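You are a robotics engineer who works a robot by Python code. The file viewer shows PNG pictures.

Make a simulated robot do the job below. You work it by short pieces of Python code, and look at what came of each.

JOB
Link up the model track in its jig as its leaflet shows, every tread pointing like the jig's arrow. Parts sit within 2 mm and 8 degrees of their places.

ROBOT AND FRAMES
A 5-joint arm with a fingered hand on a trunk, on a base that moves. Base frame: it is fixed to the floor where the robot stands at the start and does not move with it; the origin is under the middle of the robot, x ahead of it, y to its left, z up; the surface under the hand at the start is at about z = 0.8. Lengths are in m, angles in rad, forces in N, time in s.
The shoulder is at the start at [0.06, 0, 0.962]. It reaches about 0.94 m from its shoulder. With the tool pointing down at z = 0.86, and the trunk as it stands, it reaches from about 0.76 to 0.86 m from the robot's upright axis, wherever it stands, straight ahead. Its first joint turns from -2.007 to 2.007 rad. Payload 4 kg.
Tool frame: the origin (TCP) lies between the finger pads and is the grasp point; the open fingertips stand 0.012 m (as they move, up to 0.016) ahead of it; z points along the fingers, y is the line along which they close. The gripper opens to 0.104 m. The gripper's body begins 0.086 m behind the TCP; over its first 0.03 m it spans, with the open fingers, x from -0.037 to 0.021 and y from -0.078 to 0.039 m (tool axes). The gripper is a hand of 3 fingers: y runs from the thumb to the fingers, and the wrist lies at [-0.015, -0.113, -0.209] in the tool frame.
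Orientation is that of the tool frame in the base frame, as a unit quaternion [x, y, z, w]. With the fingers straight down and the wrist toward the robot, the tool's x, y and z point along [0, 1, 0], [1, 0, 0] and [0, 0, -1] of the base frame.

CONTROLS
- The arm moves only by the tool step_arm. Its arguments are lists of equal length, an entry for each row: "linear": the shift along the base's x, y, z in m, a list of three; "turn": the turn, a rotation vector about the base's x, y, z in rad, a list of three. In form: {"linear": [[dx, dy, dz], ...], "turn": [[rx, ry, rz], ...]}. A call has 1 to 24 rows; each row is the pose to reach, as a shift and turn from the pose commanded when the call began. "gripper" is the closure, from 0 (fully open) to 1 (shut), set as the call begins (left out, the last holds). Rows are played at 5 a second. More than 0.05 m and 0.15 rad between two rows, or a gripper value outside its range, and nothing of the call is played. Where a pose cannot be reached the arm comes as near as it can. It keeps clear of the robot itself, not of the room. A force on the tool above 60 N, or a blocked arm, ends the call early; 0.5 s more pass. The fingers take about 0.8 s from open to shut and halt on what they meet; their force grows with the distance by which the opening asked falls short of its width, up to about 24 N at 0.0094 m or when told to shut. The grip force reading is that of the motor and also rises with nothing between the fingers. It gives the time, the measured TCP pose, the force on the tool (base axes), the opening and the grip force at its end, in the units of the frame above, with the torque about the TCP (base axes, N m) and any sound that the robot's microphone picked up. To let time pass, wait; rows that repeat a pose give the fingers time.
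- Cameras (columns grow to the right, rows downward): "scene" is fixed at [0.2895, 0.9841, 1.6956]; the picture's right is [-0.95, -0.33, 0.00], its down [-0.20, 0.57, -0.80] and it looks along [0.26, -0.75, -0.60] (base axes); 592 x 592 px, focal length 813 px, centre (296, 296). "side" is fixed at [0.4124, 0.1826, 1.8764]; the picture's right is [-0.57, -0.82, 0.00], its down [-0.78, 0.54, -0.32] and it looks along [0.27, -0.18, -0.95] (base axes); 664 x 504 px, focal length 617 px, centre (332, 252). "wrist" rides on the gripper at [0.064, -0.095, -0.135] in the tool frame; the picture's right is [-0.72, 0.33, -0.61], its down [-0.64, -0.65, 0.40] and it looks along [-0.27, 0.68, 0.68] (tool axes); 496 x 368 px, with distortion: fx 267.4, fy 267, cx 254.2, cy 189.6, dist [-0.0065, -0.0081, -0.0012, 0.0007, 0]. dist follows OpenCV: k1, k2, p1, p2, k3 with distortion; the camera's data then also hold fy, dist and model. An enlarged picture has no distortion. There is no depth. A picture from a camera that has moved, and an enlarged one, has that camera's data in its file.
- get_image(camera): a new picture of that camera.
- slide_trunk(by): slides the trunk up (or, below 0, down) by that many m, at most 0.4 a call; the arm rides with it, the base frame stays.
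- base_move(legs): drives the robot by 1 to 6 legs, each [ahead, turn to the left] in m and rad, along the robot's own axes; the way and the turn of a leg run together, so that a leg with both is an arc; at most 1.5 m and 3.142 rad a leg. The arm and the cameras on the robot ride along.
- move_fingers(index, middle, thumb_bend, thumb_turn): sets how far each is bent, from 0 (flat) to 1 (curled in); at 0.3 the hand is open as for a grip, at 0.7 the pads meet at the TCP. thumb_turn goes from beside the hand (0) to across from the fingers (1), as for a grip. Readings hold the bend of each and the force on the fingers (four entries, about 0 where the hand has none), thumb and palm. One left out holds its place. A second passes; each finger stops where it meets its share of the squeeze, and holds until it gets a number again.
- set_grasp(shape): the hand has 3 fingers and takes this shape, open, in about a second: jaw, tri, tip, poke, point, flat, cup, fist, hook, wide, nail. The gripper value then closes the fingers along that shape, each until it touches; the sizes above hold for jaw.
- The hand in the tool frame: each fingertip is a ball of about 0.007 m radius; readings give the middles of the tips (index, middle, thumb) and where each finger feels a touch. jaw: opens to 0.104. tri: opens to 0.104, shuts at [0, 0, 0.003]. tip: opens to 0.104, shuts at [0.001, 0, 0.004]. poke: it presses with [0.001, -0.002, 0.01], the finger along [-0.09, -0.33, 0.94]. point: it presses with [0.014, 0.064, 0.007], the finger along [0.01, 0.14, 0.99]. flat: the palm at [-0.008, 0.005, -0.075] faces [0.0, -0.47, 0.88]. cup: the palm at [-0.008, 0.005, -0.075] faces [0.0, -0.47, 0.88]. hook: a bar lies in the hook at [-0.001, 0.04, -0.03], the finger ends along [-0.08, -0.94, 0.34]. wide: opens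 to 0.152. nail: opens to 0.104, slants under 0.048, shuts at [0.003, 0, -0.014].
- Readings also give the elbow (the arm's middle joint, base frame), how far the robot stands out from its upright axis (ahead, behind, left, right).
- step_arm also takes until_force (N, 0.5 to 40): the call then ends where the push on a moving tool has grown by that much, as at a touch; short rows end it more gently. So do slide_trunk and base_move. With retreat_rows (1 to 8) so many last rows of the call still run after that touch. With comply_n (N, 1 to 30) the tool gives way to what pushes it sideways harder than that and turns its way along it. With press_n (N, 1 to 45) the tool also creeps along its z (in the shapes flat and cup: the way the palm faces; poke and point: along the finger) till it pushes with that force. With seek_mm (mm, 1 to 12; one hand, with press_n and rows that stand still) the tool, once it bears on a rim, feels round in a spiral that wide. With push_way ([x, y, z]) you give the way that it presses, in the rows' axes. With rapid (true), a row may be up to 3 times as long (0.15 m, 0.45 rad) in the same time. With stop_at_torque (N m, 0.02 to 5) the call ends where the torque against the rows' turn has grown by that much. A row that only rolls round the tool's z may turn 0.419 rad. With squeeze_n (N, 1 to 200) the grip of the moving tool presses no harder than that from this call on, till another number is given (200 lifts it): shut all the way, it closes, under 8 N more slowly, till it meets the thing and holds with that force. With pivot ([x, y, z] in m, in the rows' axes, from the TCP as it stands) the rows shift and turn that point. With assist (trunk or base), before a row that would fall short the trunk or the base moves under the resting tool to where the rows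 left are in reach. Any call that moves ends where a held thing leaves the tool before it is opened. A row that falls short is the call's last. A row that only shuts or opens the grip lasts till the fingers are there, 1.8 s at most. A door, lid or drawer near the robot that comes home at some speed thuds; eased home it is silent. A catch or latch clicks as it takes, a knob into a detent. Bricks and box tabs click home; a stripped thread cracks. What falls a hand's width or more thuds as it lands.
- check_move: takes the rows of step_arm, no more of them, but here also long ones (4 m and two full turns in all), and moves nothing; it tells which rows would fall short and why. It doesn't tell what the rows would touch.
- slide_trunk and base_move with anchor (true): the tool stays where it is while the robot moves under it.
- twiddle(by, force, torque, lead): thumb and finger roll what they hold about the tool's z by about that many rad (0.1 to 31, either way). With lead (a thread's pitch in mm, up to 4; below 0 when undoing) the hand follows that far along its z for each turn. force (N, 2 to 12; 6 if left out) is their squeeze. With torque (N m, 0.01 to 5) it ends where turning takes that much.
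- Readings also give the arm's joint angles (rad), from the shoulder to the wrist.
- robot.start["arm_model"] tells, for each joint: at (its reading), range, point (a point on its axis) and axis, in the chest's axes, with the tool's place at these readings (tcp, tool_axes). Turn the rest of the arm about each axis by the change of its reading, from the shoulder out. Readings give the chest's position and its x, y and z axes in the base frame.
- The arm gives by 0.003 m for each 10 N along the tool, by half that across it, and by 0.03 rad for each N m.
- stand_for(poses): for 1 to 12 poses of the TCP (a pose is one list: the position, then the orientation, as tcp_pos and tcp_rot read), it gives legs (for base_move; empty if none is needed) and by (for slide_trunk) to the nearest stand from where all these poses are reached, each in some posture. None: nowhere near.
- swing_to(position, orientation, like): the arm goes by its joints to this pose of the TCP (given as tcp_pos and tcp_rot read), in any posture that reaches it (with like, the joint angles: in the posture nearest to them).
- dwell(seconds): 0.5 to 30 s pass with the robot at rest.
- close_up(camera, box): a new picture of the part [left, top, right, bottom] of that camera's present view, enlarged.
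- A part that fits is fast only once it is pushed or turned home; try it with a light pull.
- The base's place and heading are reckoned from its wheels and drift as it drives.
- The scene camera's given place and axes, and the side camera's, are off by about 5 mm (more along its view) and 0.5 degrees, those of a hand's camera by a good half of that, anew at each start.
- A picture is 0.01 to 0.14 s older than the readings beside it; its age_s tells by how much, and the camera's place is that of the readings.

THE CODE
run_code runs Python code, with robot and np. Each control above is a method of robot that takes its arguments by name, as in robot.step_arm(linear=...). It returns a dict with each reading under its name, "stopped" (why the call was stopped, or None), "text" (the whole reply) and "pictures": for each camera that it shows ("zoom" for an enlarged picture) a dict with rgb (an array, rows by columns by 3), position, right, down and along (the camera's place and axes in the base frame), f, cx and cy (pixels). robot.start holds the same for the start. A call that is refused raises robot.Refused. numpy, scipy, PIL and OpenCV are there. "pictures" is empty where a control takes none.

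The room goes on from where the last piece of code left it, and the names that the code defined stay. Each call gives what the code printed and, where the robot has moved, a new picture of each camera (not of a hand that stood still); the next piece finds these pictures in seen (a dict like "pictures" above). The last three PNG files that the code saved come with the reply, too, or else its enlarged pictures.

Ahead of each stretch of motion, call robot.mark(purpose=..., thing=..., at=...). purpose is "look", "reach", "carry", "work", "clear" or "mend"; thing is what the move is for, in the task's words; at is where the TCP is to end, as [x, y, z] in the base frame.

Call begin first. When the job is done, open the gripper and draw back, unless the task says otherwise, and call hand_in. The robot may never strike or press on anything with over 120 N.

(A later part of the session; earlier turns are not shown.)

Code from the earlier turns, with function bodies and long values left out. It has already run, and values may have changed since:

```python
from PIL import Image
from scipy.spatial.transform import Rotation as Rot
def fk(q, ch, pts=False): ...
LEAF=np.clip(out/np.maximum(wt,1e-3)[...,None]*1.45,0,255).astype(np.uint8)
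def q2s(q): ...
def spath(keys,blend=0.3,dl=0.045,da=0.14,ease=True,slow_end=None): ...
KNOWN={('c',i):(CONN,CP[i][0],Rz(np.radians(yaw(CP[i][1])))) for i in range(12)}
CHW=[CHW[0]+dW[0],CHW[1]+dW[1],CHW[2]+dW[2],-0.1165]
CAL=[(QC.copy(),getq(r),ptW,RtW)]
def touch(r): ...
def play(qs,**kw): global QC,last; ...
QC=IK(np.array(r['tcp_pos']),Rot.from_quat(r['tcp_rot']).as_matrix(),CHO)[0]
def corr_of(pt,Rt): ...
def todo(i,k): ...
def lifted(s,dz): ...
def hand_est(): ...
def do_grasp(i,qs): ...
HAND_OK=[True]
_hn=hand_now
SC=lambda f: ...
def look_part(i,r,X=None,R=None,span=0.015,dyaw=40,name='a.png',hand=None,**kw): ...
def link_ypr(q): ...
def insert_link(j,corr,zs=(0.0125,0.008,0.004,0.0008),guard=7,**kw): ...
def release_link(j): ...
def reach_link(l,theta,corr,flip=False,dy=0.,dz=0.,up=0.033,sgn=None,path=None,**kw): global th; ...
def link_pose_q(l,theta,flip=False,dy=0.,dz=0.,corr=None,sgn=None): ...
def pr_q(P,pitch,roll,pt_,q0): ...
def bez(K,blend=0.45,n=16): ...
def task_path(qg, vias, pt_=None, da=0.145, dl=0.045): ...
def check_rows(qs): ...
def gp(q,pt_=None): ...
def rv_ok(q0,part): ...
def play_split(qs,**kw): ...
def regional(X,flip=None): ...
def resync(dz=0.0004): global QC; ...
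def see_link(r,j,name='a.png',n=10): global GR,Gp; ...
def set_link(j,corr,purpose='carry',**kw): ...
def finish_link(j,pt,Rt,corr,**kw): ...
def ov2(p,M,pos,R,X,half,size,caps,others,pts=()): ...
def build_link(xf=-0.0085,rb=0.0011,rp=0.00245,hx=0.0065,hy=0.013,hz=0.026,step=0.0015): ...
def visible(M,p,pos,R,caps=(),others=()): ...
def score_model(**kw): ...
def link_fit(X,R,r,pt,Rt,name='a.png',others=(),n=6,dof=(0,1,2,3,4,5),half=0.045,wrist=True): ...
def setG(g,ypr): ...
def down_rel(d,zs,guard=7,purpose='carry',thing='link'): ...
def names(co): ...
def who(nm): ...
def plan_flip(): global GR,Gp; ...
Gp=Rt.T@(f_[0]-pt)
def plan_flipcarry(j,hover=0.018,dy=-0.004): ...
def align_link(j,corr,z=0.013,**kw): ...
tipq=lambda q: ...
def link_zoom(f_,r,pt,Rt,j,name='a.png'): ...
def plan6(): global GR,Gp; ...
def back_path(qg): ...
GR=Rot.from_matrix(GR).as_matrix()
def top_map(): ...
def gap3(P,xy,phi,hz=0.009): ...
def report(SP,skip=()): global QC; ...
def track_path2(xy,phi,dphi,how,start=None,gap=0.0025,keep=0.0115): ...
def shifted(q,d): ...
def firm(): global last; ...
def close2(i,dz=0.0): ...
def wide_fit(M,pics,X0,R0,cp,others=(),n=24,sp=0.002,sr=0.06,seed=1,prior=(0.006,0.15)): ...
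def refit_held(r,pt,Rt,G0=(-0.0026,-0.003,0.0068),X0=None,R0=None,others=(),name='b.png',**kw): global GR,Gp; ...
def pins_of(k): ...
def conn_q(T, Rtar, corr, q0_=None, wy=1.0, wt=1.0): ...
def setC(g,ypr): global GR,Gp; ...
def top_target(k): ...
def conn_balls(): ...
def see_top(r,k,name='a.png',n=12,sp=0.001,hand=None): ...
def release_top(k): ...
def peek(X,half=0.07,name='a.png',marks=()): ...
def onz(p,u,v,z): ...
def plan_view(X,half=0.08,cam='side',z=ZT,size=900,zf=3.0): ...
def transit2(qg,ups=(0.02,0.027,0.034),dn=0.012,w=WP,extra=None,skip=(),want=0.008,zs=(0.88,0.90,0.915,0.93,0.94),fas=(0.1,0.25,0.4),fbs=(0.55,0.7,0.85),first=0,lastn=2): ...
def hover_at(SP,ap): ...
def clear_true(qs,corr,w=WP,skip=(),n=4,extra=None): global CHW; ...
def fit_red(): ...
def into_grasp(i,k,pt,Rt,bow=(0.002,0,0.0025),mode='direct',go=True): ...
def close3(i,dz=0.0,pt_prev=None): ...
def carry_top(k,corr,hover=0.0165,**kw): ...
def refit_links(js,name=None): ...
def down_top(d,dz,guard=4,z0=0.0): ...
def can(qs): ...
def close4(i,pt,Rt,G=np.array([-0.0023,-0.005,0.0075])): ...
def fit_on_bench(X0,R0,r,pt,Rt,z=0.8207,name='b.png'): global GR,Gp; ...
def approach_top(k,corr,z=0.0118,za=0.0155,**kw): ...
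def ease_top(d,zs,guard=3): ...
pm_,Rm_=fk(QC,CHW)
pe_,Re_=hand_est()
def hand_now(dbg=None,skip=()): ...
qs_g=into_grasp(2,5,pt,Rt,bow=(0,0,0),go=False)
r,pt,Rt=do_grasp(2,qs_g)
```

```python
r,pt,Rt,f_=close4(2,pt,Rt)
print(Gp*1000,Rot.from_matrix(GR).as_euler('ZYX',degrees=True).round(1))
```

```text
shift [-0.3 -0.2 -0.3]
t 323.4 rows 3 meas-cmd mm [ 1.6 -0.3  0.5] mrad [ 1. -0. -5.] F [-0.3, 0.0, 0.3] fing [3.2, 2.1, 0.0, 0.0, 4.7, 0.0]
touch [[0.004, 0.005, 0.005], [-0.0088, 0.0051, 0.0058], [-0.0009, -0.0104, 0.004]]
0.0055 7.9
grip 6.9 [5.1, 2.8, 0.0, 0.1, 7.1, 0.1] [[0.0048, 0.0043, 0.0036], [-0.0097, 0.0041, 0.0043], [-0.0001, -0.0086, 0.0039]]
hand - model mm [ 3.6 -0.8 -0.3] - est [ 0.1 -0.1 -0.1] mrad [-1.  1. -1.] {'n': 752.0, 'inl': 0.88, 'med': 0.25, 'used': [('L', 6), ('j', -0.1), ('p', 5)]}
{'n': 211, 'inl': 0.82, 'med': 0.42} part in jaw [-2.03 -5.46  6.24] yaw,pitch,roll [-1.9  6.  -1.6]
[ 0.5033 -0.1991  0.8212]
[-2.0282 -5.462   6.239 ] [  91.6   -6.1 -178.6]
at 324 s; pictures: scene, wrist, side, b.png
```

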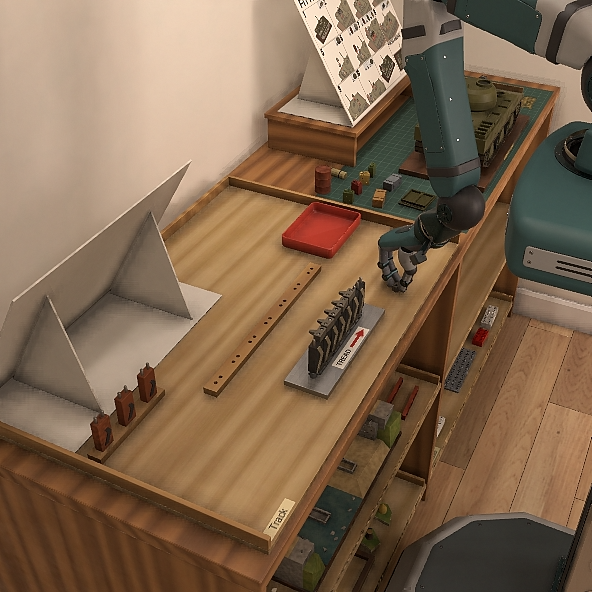

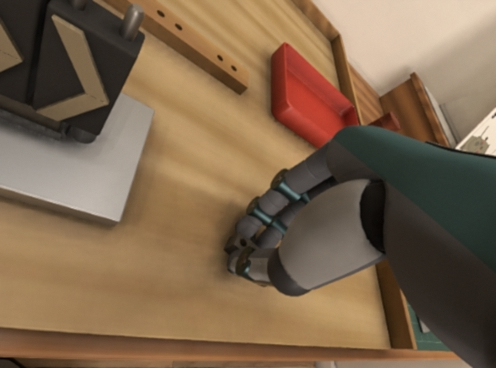

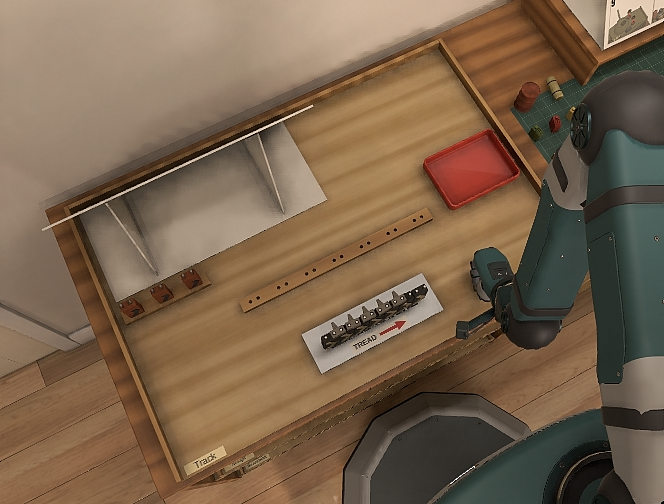

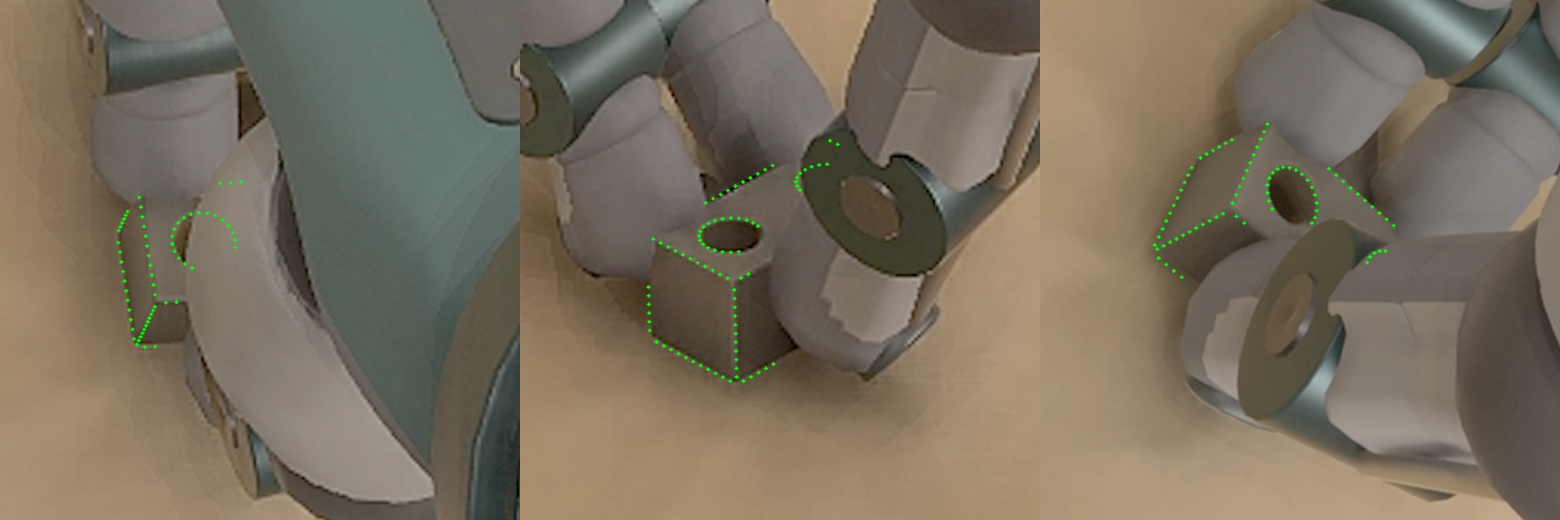

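```python
KNOWN.pop(('c',2))
qs,res=carry_top(5,np.array([0.0033,-0.0004,0]))
```

```text
ypr at place [-2.3  0.  -1.3] target yaw -1.3 [ 0.08  1.07  2.48 -1.16 -0.07]
transit (0.02, 0.915, 0.45, 0.85) mid clearance 9.1 rows 8
clearance [(('L', 5), 3.9, 8), (('L', 6), 4.4, 8), (('t', 4), 6.9, 8), ('table', 7.6, 1), (('L', 4), 18.0, 8), (('t', 3), 31.5, 8)] of 8
[[0.5, -0.198, 0.837], [0.509, -0.184, 0.862], [0.521, -0.16, 0.894], [0.534, -0.13, 0.915], [0.543, -0.103, 0.918], [0.547, -0.086, 0.92], [0.549, -0.075, 0.92], [0.549, -0.074, 0.913]]
at 324 s; pictures: none, as the robot has not moved
```

```python
robot.mark(purpose='carry',thing='connector',at=fk(qs[-1],CHW)[0].tolist())
r=play(qs);touch(r)
pt,Rt,f_,D=see_top(r,5)
```

```text
t 326.0 rows 8 meas-cmd mm [ 1.1 -2.3  1.7] mrad [-1.  2. -5.] F [0.4, 1.0, 0.3] fing [5.7, 2.9, 0.0, 0.1, 7.4, 0.1]
touch [[0.0054, 0.0039, 0.0046], [-0.009, 0.004, 0.004], [-0.0007, -0.0084, 0.0038]]
hand - model mm [ 2.8 -1.3  1.7] - est [-0.8  0.  -0.2] mrad [-4.  2. -4.] {'n': 4156.0, 'inl': 0.66, 'med': 0.51, 'used': [('t', 2), ('L', 6), ('t', 0), ('L', 4), ('p', 1)]}
{'n': 223, 'inl': 0.91, 'med': 0.35} part in jaw [-2.03 -4.7   7.31] yaw,pitch,roll [-2.6  6.3  0.3]
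  hole mouths from pin tips (x,y,z mm) [[0.7, -0.6, 6.3], [0.3, -1.1, 6.4]] ypr [-3.3  0.3  0.4]
at 326 s; pictures: scene, wrist, side, a.png
```

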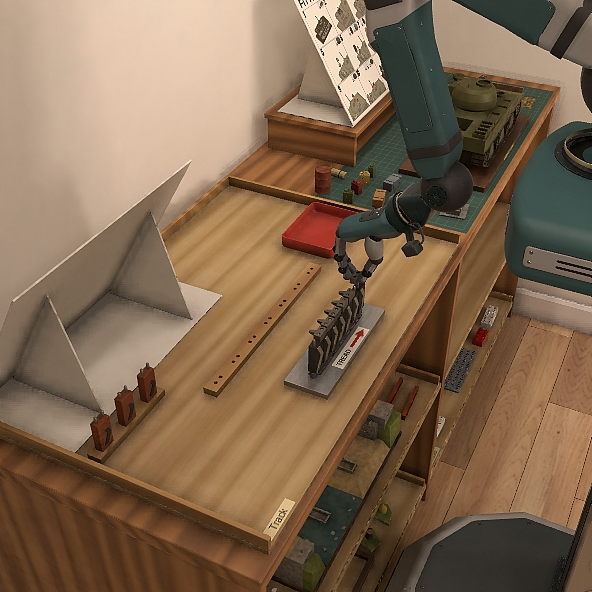

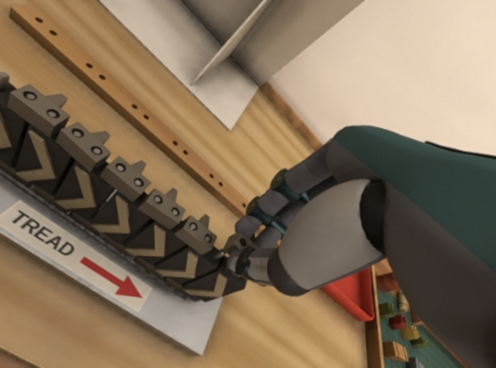

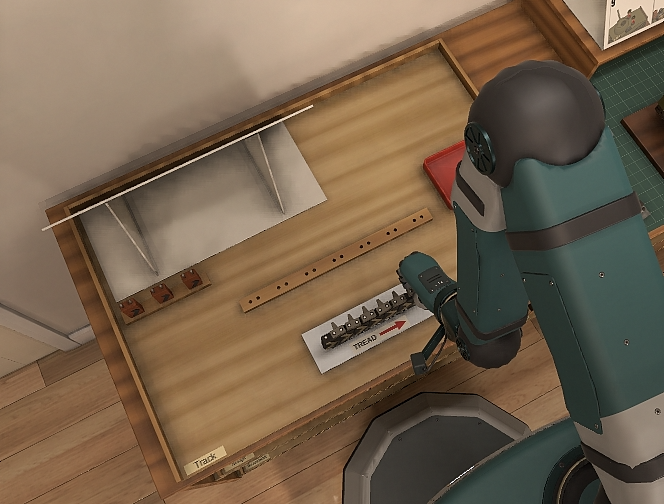

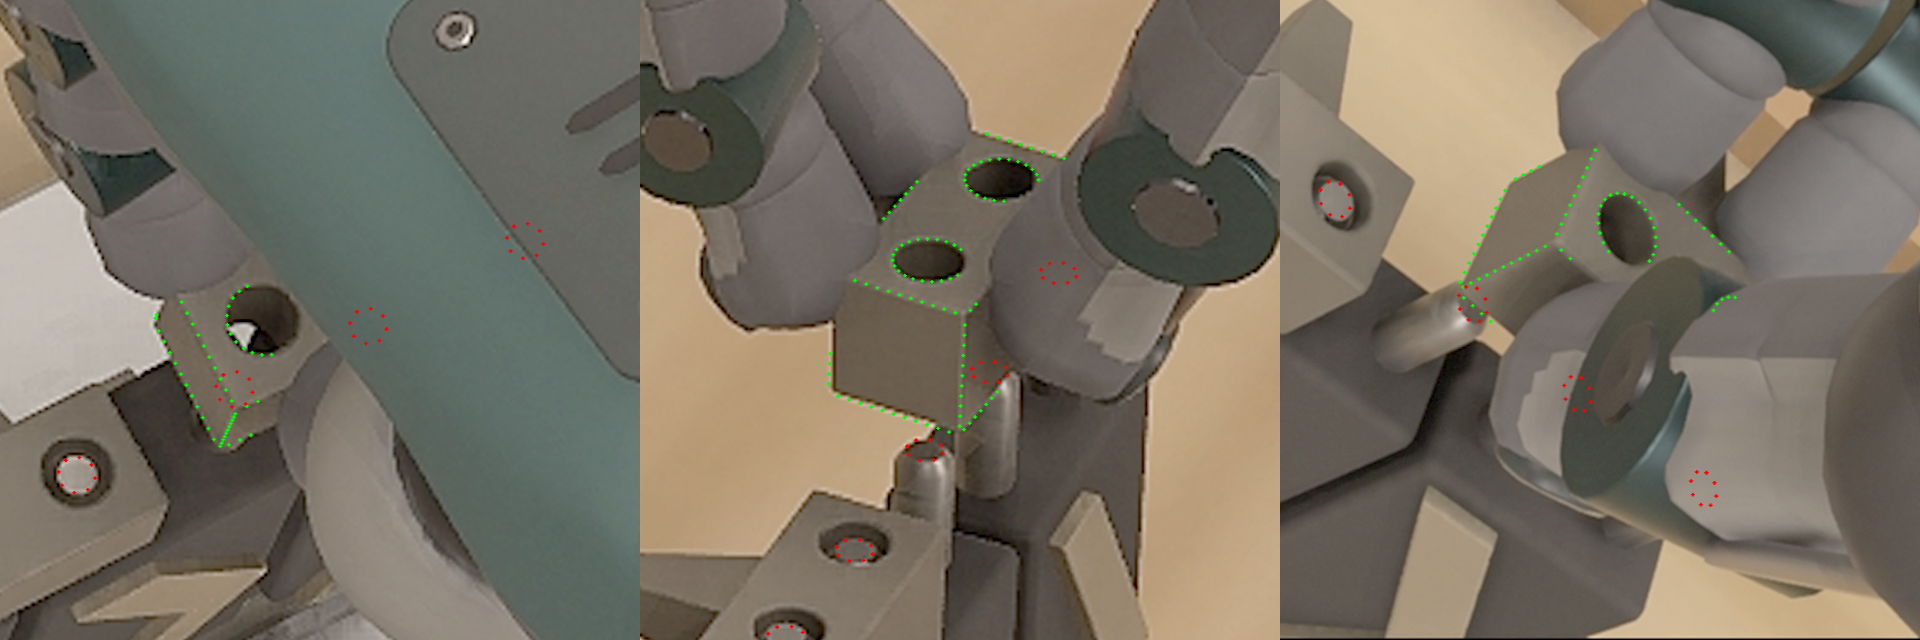

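```python
r,pt,Rt,f_,D=approach_top(5,np.array([0.0031,-0.0010,0.0008]))
touch(r)
```

```text
ypr [-1.6  0.  -0.4] dq [ -5.   6.   1. -11. -28.] [ 0. 13. -8. -5.  0.]
t 326.9 rows 2 meas-cmd mm [ 1.3 -2.1  1.1] mrad [-1. -6. -4.] F [-0.1, -0.2, -0.3] fing [5.7, 2.9, 0.1, 0.0, 7.3, 0.0]
hand - model mm [ 3.1 -0.7  0.6] - est [ 0.1  0.3 -0.1] mrad [-3. -4. -5.] {'n': 3635.0, 'inl': 0.65, 'med': 0.53, 'used': [('t', 2), ('t', 0), ('j', -0.1), ('j', 0.05), ('t', 4)]}
{'n': 223, 'inl': 0.85, 'med': 0.33} part in jaw [-1.86 -4.74  7.2 ] yaw,pitch,roll [-2.7  6.2  0.5]
  hole mouths from pin tips (x,y,z mm) [[0.0, 0.7, 0.7], [-0.0, 0.2, 0.9]] ypr [-2.  -0.3 -0.4]
touch [[0.0055, 0.0043, 0.0045], [-0.0093, 0.0043, 0.0041], [-0.0009, -0.0088, 0.0038]]
at 327 s; pictures: scene, wrist, side, a.png
```

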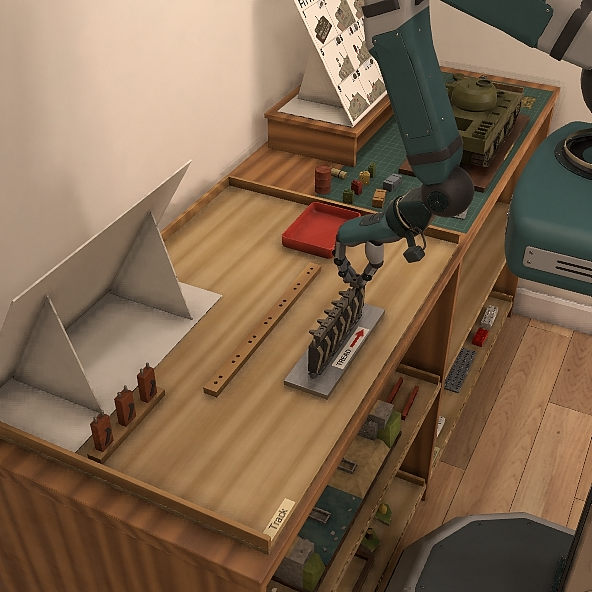

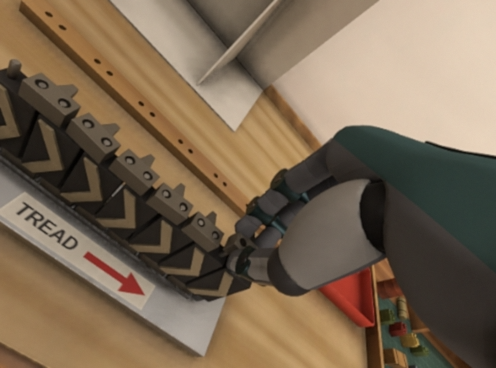

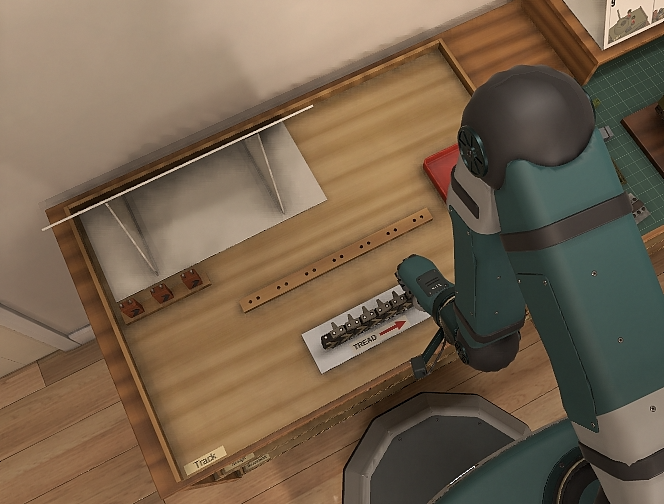

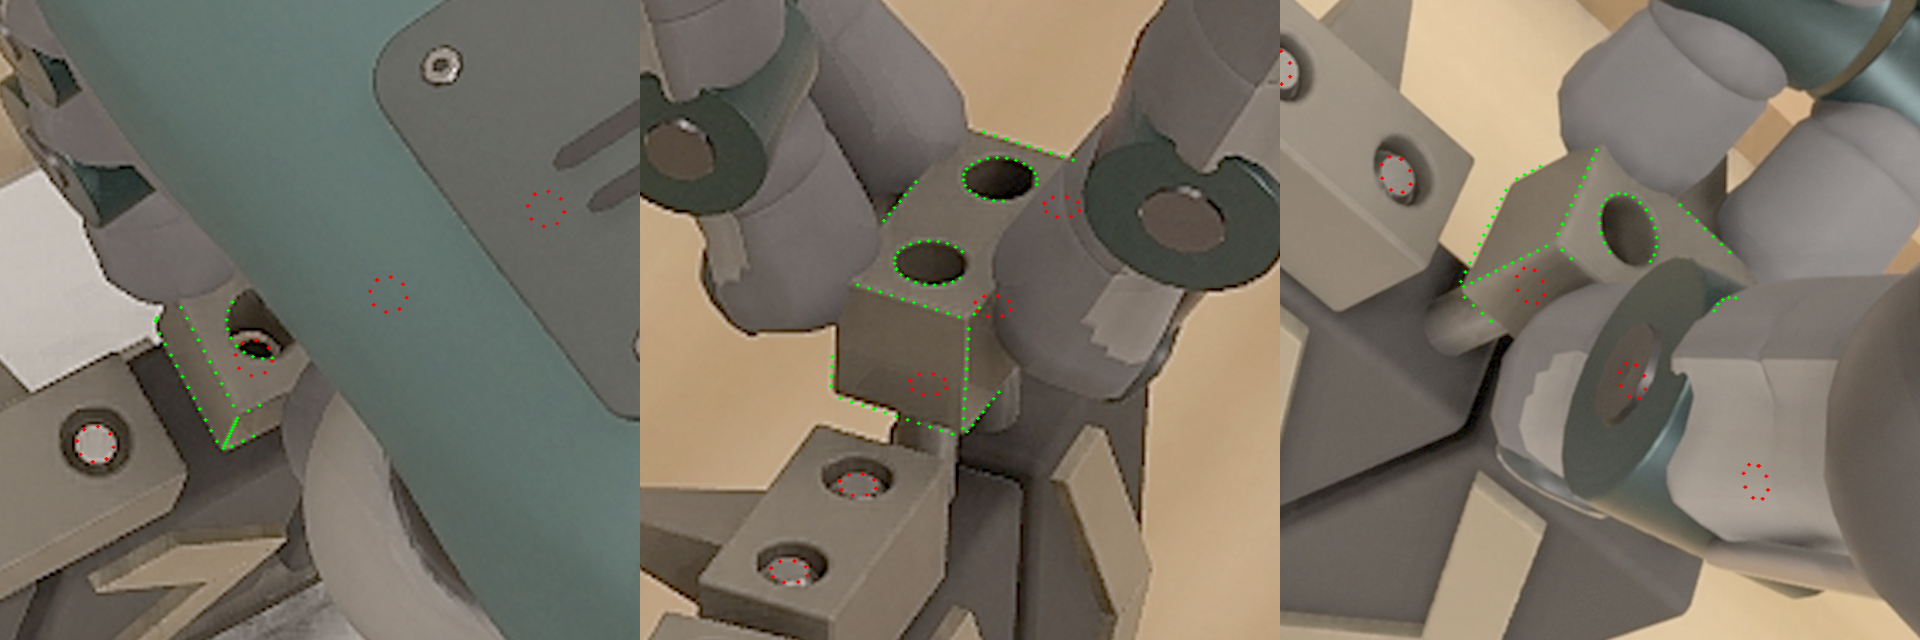

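```python
r=ease_top((0,-0.0004),(-0.0012,-0.0026,-0.004))
pt,Rt,f_,D=see_top(r,5,sp=0.0007)
```

```text
t 328.0 rows 3 meas-cmd mm [-0.4 -0.6 -0.2] mrad [-1. -6. -3.] F [-0.5, 0.3, -0.6] fing [5.8, 3.0, 0.0, 0.0, 7.4, 0.0]
touch [[0.005, 0.0046, 0.0042], [-0.0095, 0.0039, 0.0046], [0.0001, -0.0087, 0.004]]
hand - model mm [ 2.7 -0.3  0.9] - est [ 0.5 -0.3  0.9] mrad [-3. -5. -5.] {'n': 3636.0, 'inl': 0.65, 'med': 0.52, 'used': [('t', 2), ('L', 0), ('j', -0.1), ('j', 0.05), ('t', 4)]}
{'n': 211, 'inl': 0.81, 'med': 0.37} part in jaw [-1.87 -4.43  7.56] yaw,pitch,roll [-2.4  6.3  0.5]
  hole mouths from pin tips (x,y,z mm) [[-0.1, 0.6, -3.3], [-0.1, 0.1, -3.1]] ypr [-1.7 -0.3 -0.4]
at 328 s; pictures: scene, wrist, side, a.png
```

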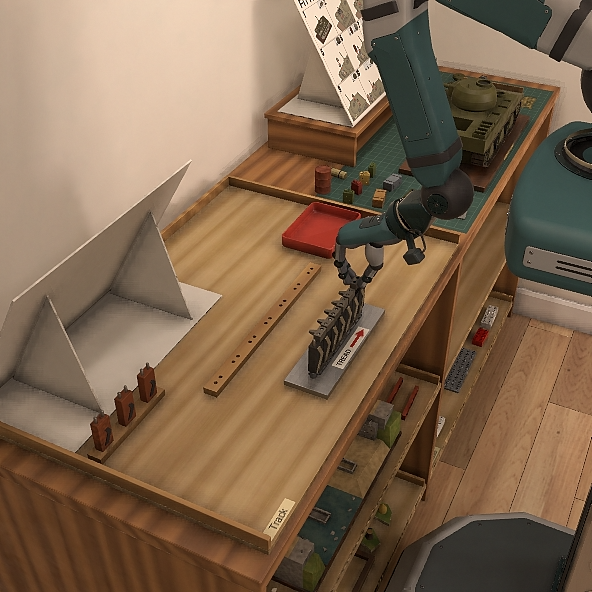

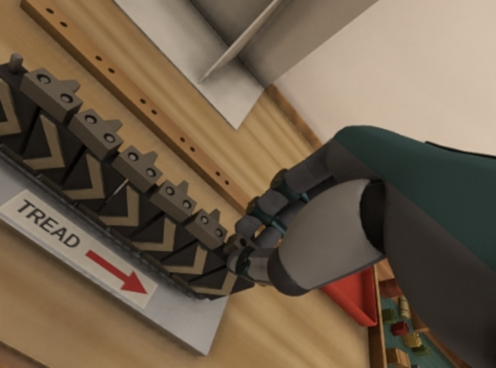

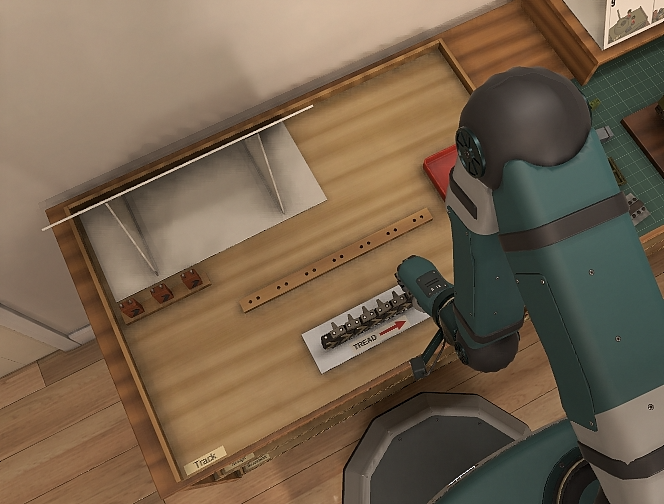

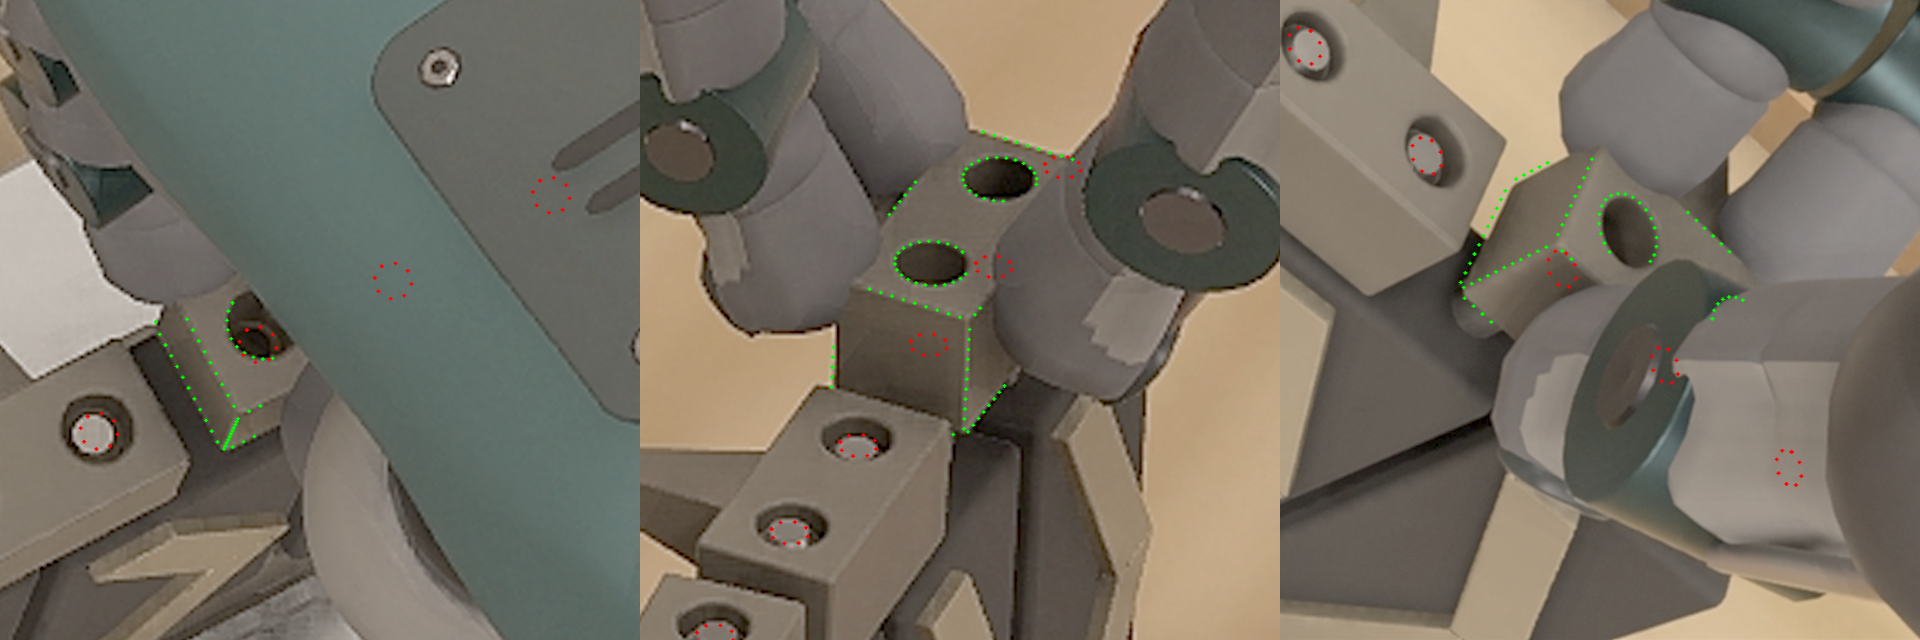

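```python
r=ease_top((0,-0.0002),(-0.0025,-0.005,-0.0076),guard=4)
pt,Rt,f_,D=see_top(r,5,sp=0.0007)
```

```text
t 329.0 rows 3 meas-cmd mm [ 1.2 -1.3  1.2] mrad [-1. -6. -2.] F [-0.5, 0.3, 0.7] fing [6.3, 2.9, 0.0, 0.0, 7.1, 0.0]
touch [[0.0045, 0.0052, 0.0038], [-0.0086, 0.0044, 0.0056], [-0.0004, -0.009, 0.0036]]
hand - model mm [ 2.7 -0.5  0.9] - est [-1.   0.1 -0.2] mrad [-4. -7. -4.] {'n': 3577.0, 'inl': 0.65, 'med': 0.5, 'used': [('t', 2), ('L', 0), ('j', -0.1), ('j', 0.05), ('t', 4)]}
{'n': 204, 'inl': 0.81, 'med': 0.3} part in jaw [-1.54 -4.38  7.68] yaw,pitch,roll [-4.6  6.7 -0.2]
  hole mouths from pin tips (x,y,z mm) [[0.2, 0.6, -11.1], [-0.3, 0.0, -10.7]] ypr [-3.9  0.  -0.9]
at 329 s; pictures: scene, wrist, side, a.png
```

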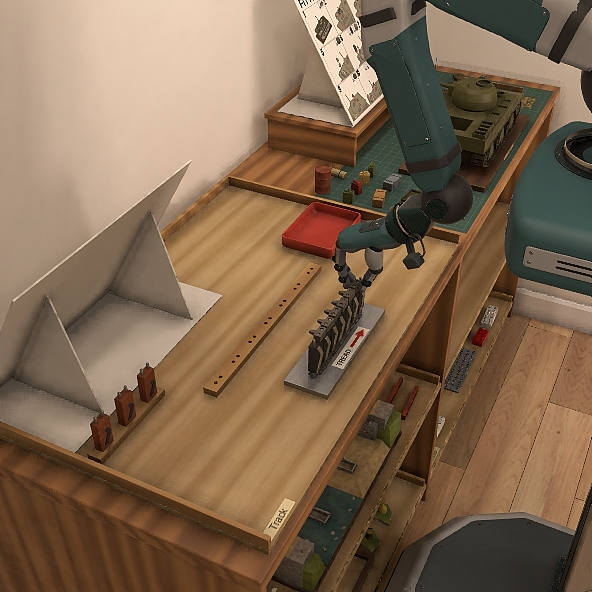

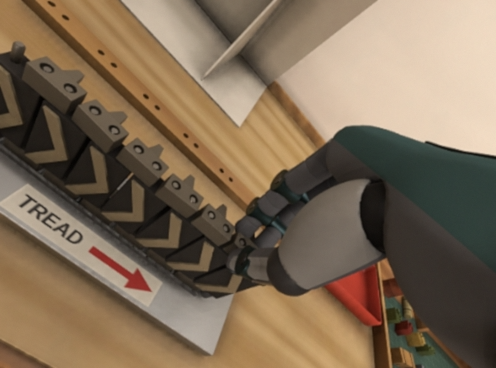

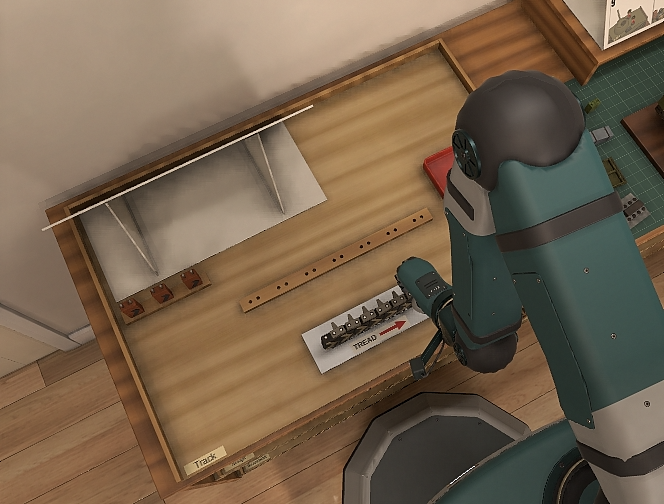

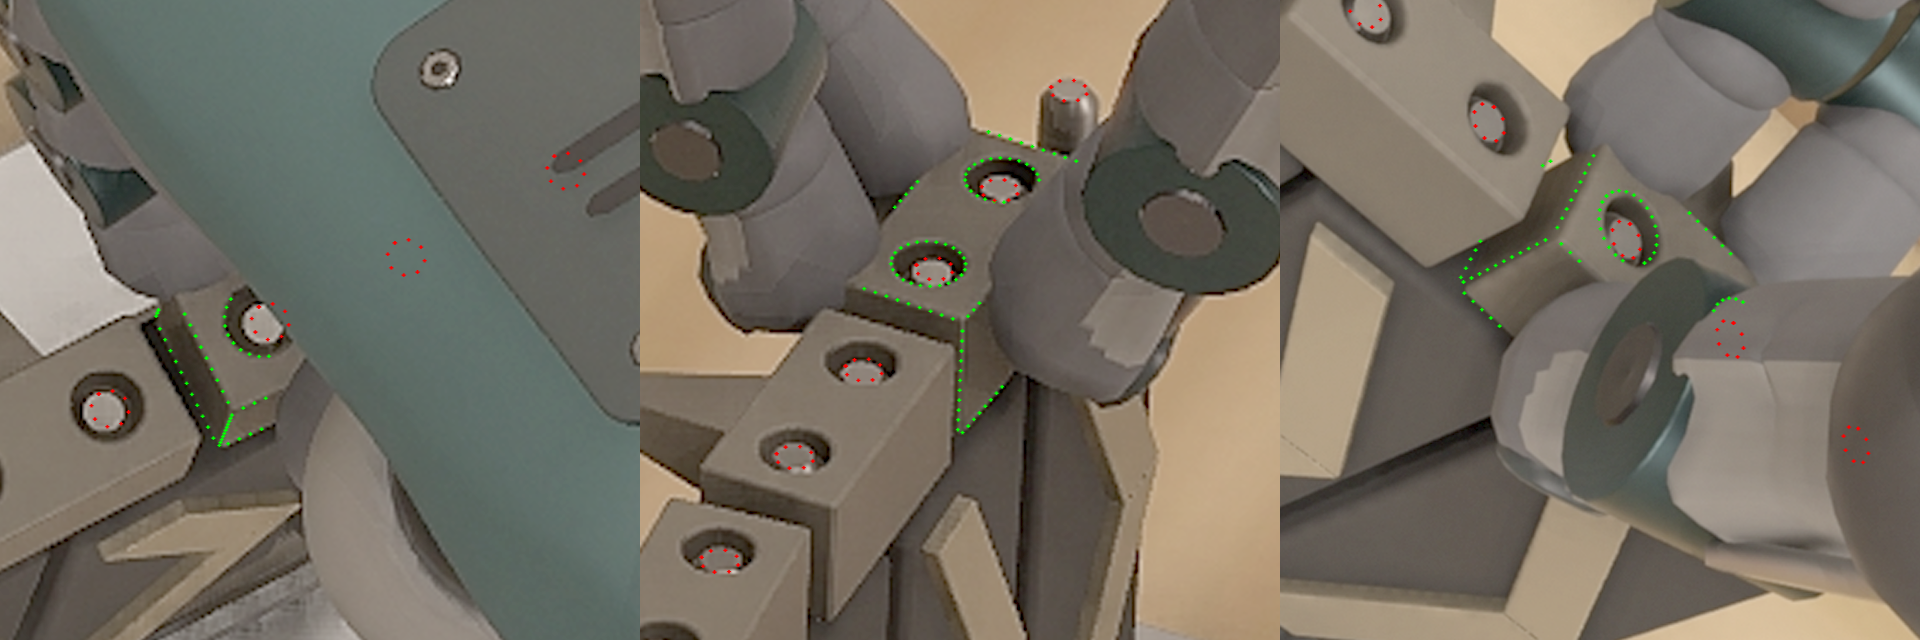

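```python
r,pt,Rt=release_top(5)
```

```text
t 330.4 rows 1 meas-cmd mm [ 1.  -1.2  1.2] mrad [-1. -6. -2.] F [-0.1, 0.1, 0.8] fing [0.0, 0.0, 0.1, 0.1, 0.0, 0.1]
hand - model mm [ 2.6 -0.3  0.8] - est [-0.5  0.1 -0.1] mrad [-5. -6. -6.] {'n': 3678.0, 'inl': 0.64, 'med': 0.55, 'used': [('t', 2), ('L', 0), ('j', -0.05), ('t', 4), ('j', 0.05)]}
{'n': 414, 'inl': 0.86, 'med': 0.33} off target (jig axes) mm [ 0.16  0.15 -0.57] ypr [-2.7 -0.5 -0.5]
at 330 s; pictures: scene, wrist, side, a.png
```

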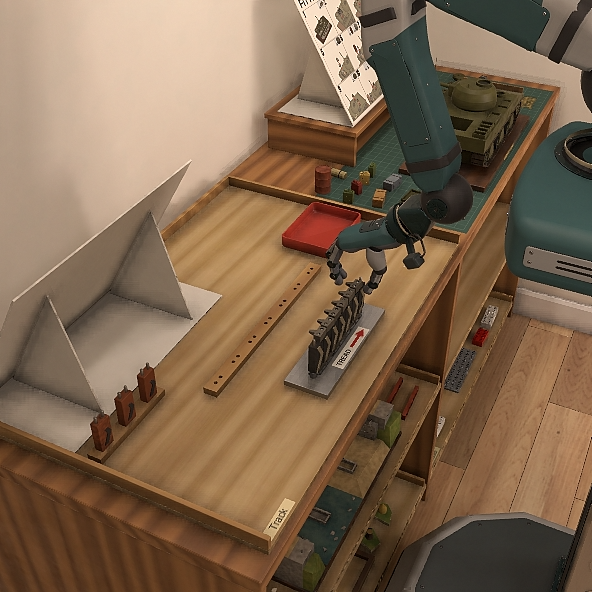

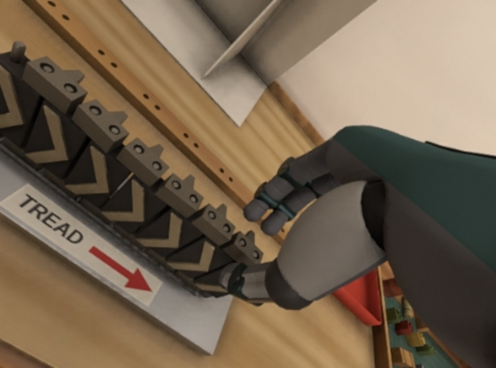

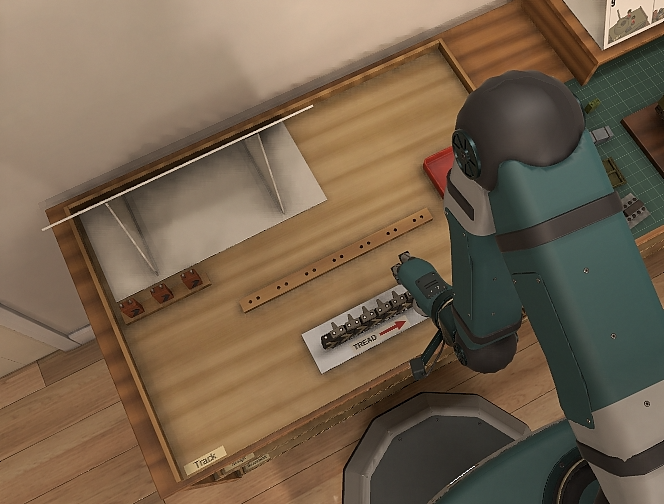

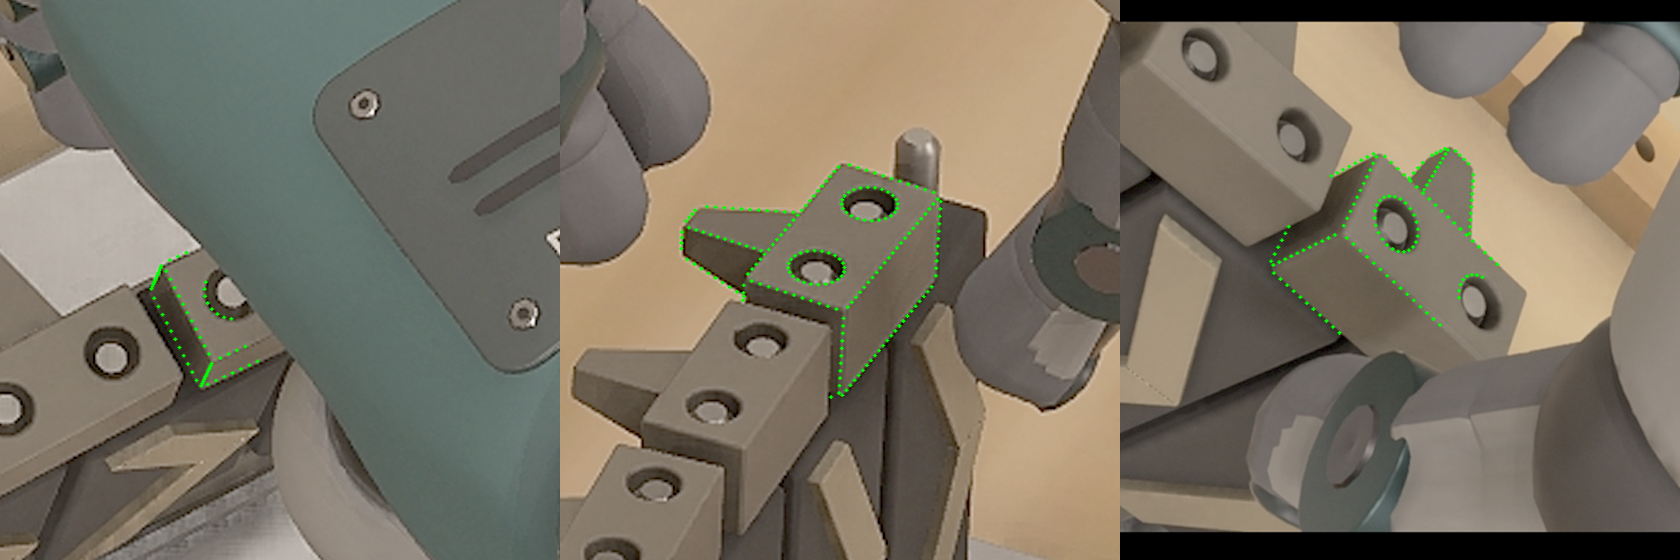

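```python
print(type(LEAF), getattr(LEAF,'shape',None), LEAF.keys() if isinstance(LEAF,dict) else (LEAF if not hasattr(LEAF,'shape') or LEAF.size<50 else ''))
try:
    if isinstance(LEAF,dict) and 'rgb' in LEAF: Image.fromarray(LEAF['rgb']).save('c.png')
    elif hasattr(LEAF,'shape') and LEAF.ndim==3: Image.fromarray(LEAF).save('c.png')
except Exception as e: print(e)
s0_=q2s(QC);print(s0_)
for up_ in (0.03,):
    keys_=[s0_,lifted(s0_,up_),lifted(s0_,0.055)+np.array([0.10,0.025,0,0,0]),lifted(s0_,0.085)+np.array([0.38,0.065,0,0,0])]
    qr_=spath(keys_,blend=0.45)
    print([fk(q,CHW)[0].round(3).tolist() for q in qr_],max(q[2] for q in qr_))
    clear_true(qr_,np.array([0.0027,-0.0004,0.0008]))
```

```text
<class 'numpy.ndarray'> (1484, 2100, 3) 
[ 0.0766  0.2081 -0.2261  2.3847 -0.1019]
[[0.553, -0.072, 0.919], [0.56, -0.088, 0.943], [0.571, -0.124, 0.961], [0.572, -0.165, 0.972], [0.57, -0.194, 0.979], [0.567, -0.211, 0.984], [0.565, -0.223, 0.986], [0.564, -0.229, 0.988]] 2.51087247474349
clearance [(('L', 6), 5.5, 1), (('t', 5), 5.5, 1), (('L', 5), 5.6, 1), (('t', 4), 7.3, 1)] of 8
at 330 s; pictures: none, as the robot has not moved
```

View /workdir/runs/start0/c.png

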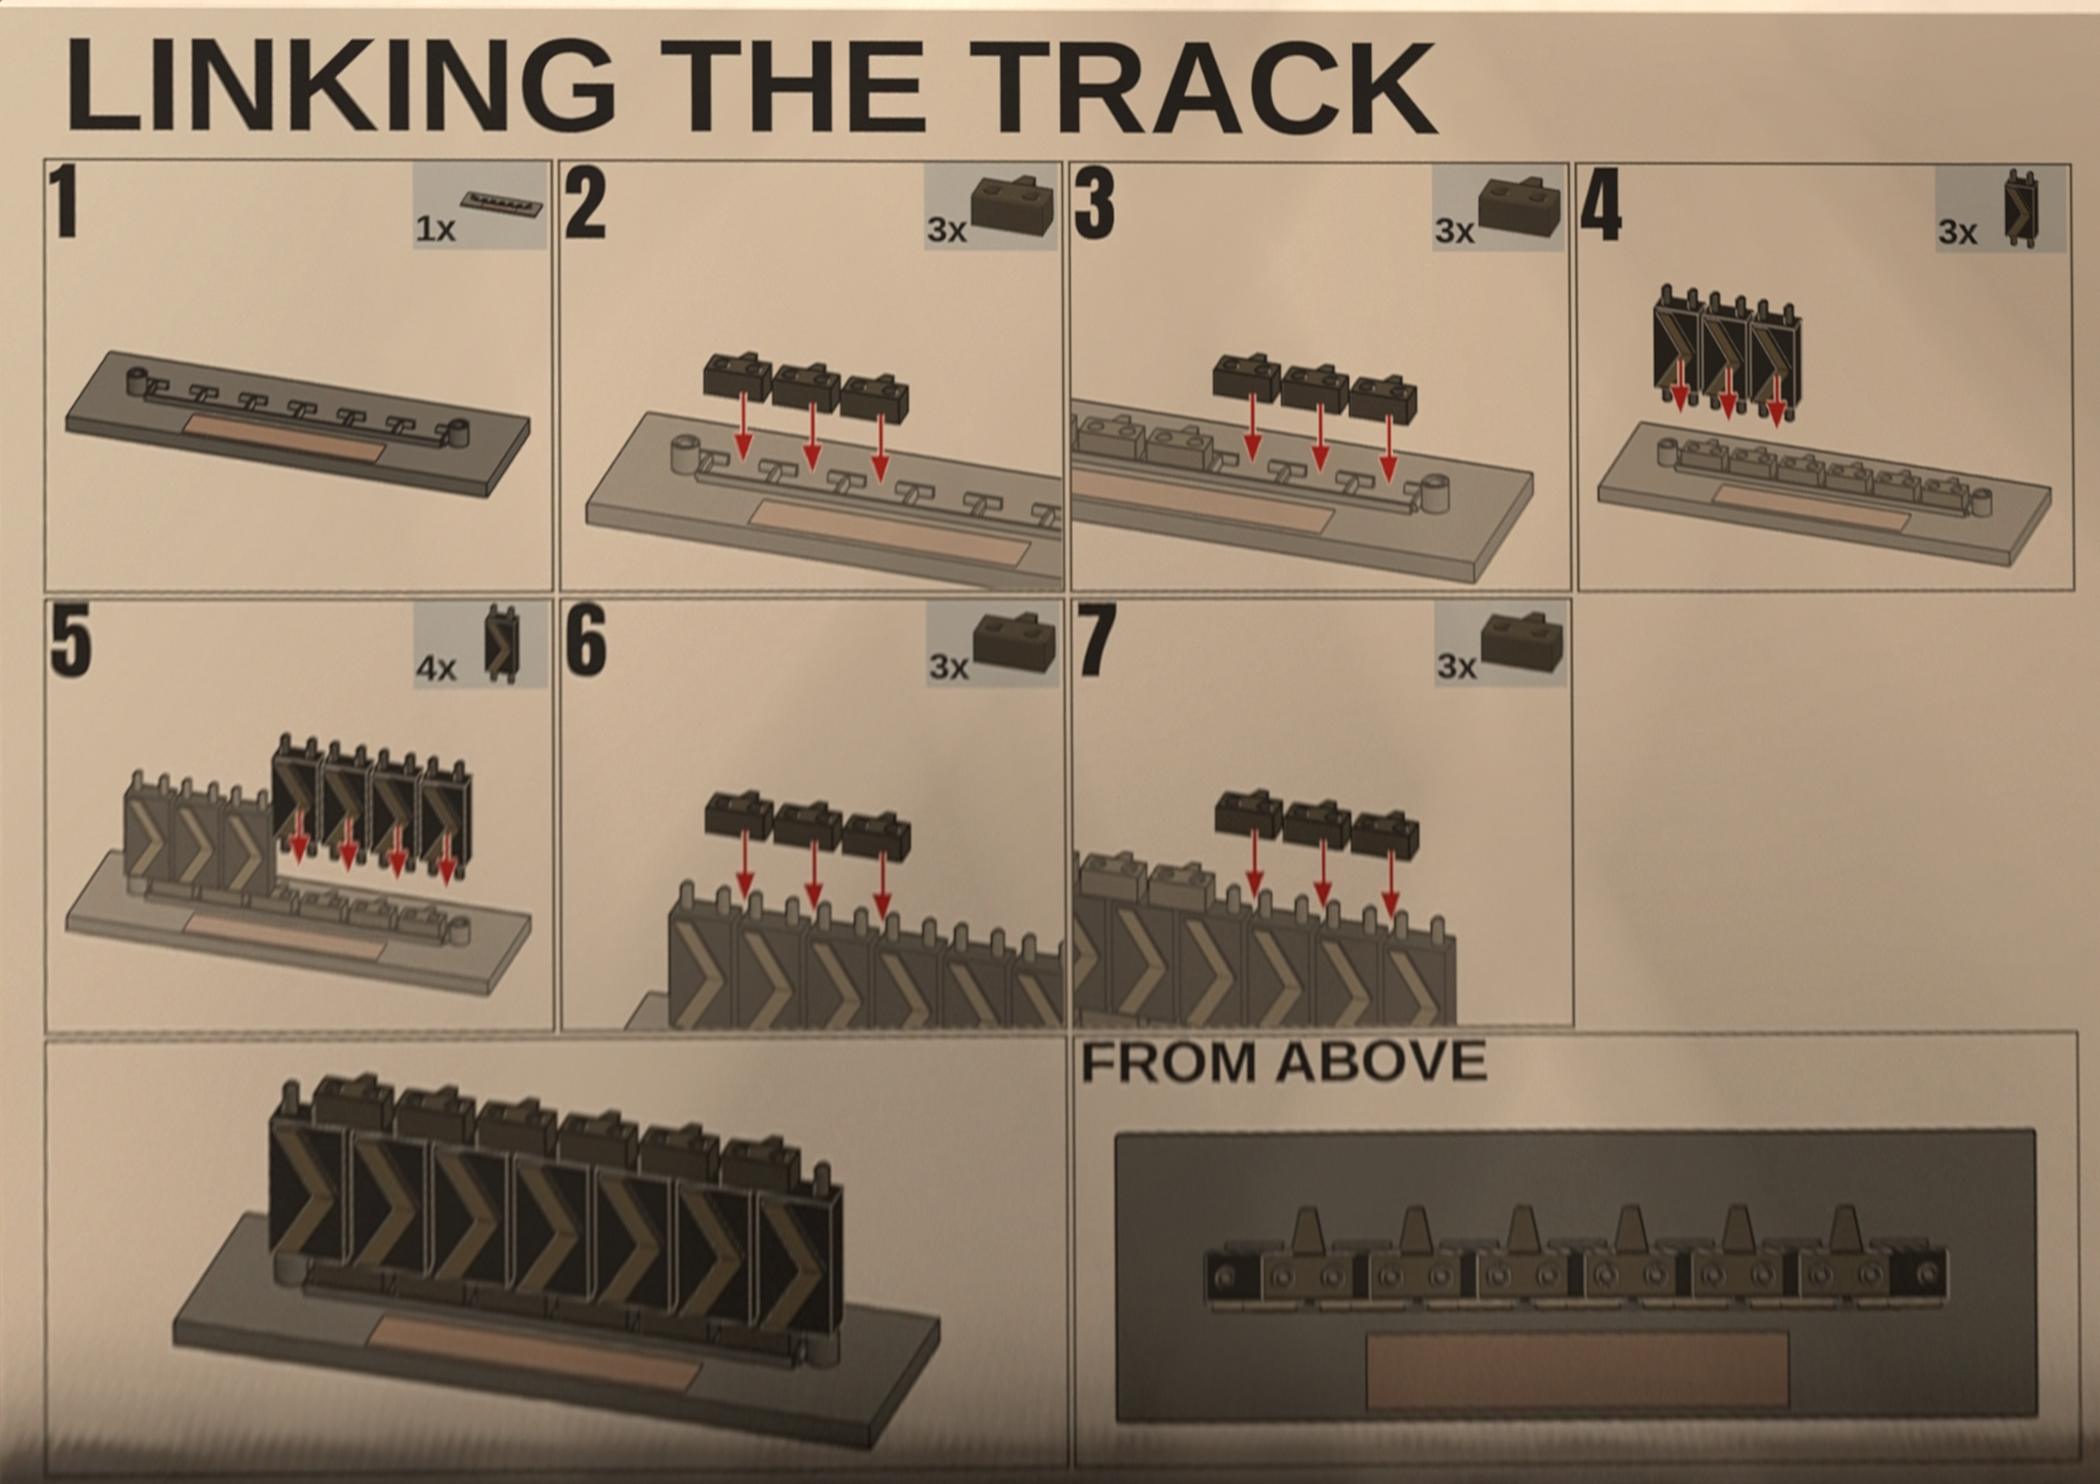

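```python
robot.mark(purpose='clear',thing='model track',at=fk(qr_[-1],CHW)[0].tolist())
r=play(qr_,gripper=0.0);touch(r);print(r['grip_width'],r.get('sound'))
```

```text
t 332.6 rows 8 meas-cmd mm [ 0.5 -0.5  0. ] mrad [ 0.  1. -3.] F [-0.1, 0.2, 0.1] fing [0.0, 0.0, 0.0, 0.0, 0.0, 0.0]
0.1038 None
at 333 s; pictures: scene, wrist, side
```

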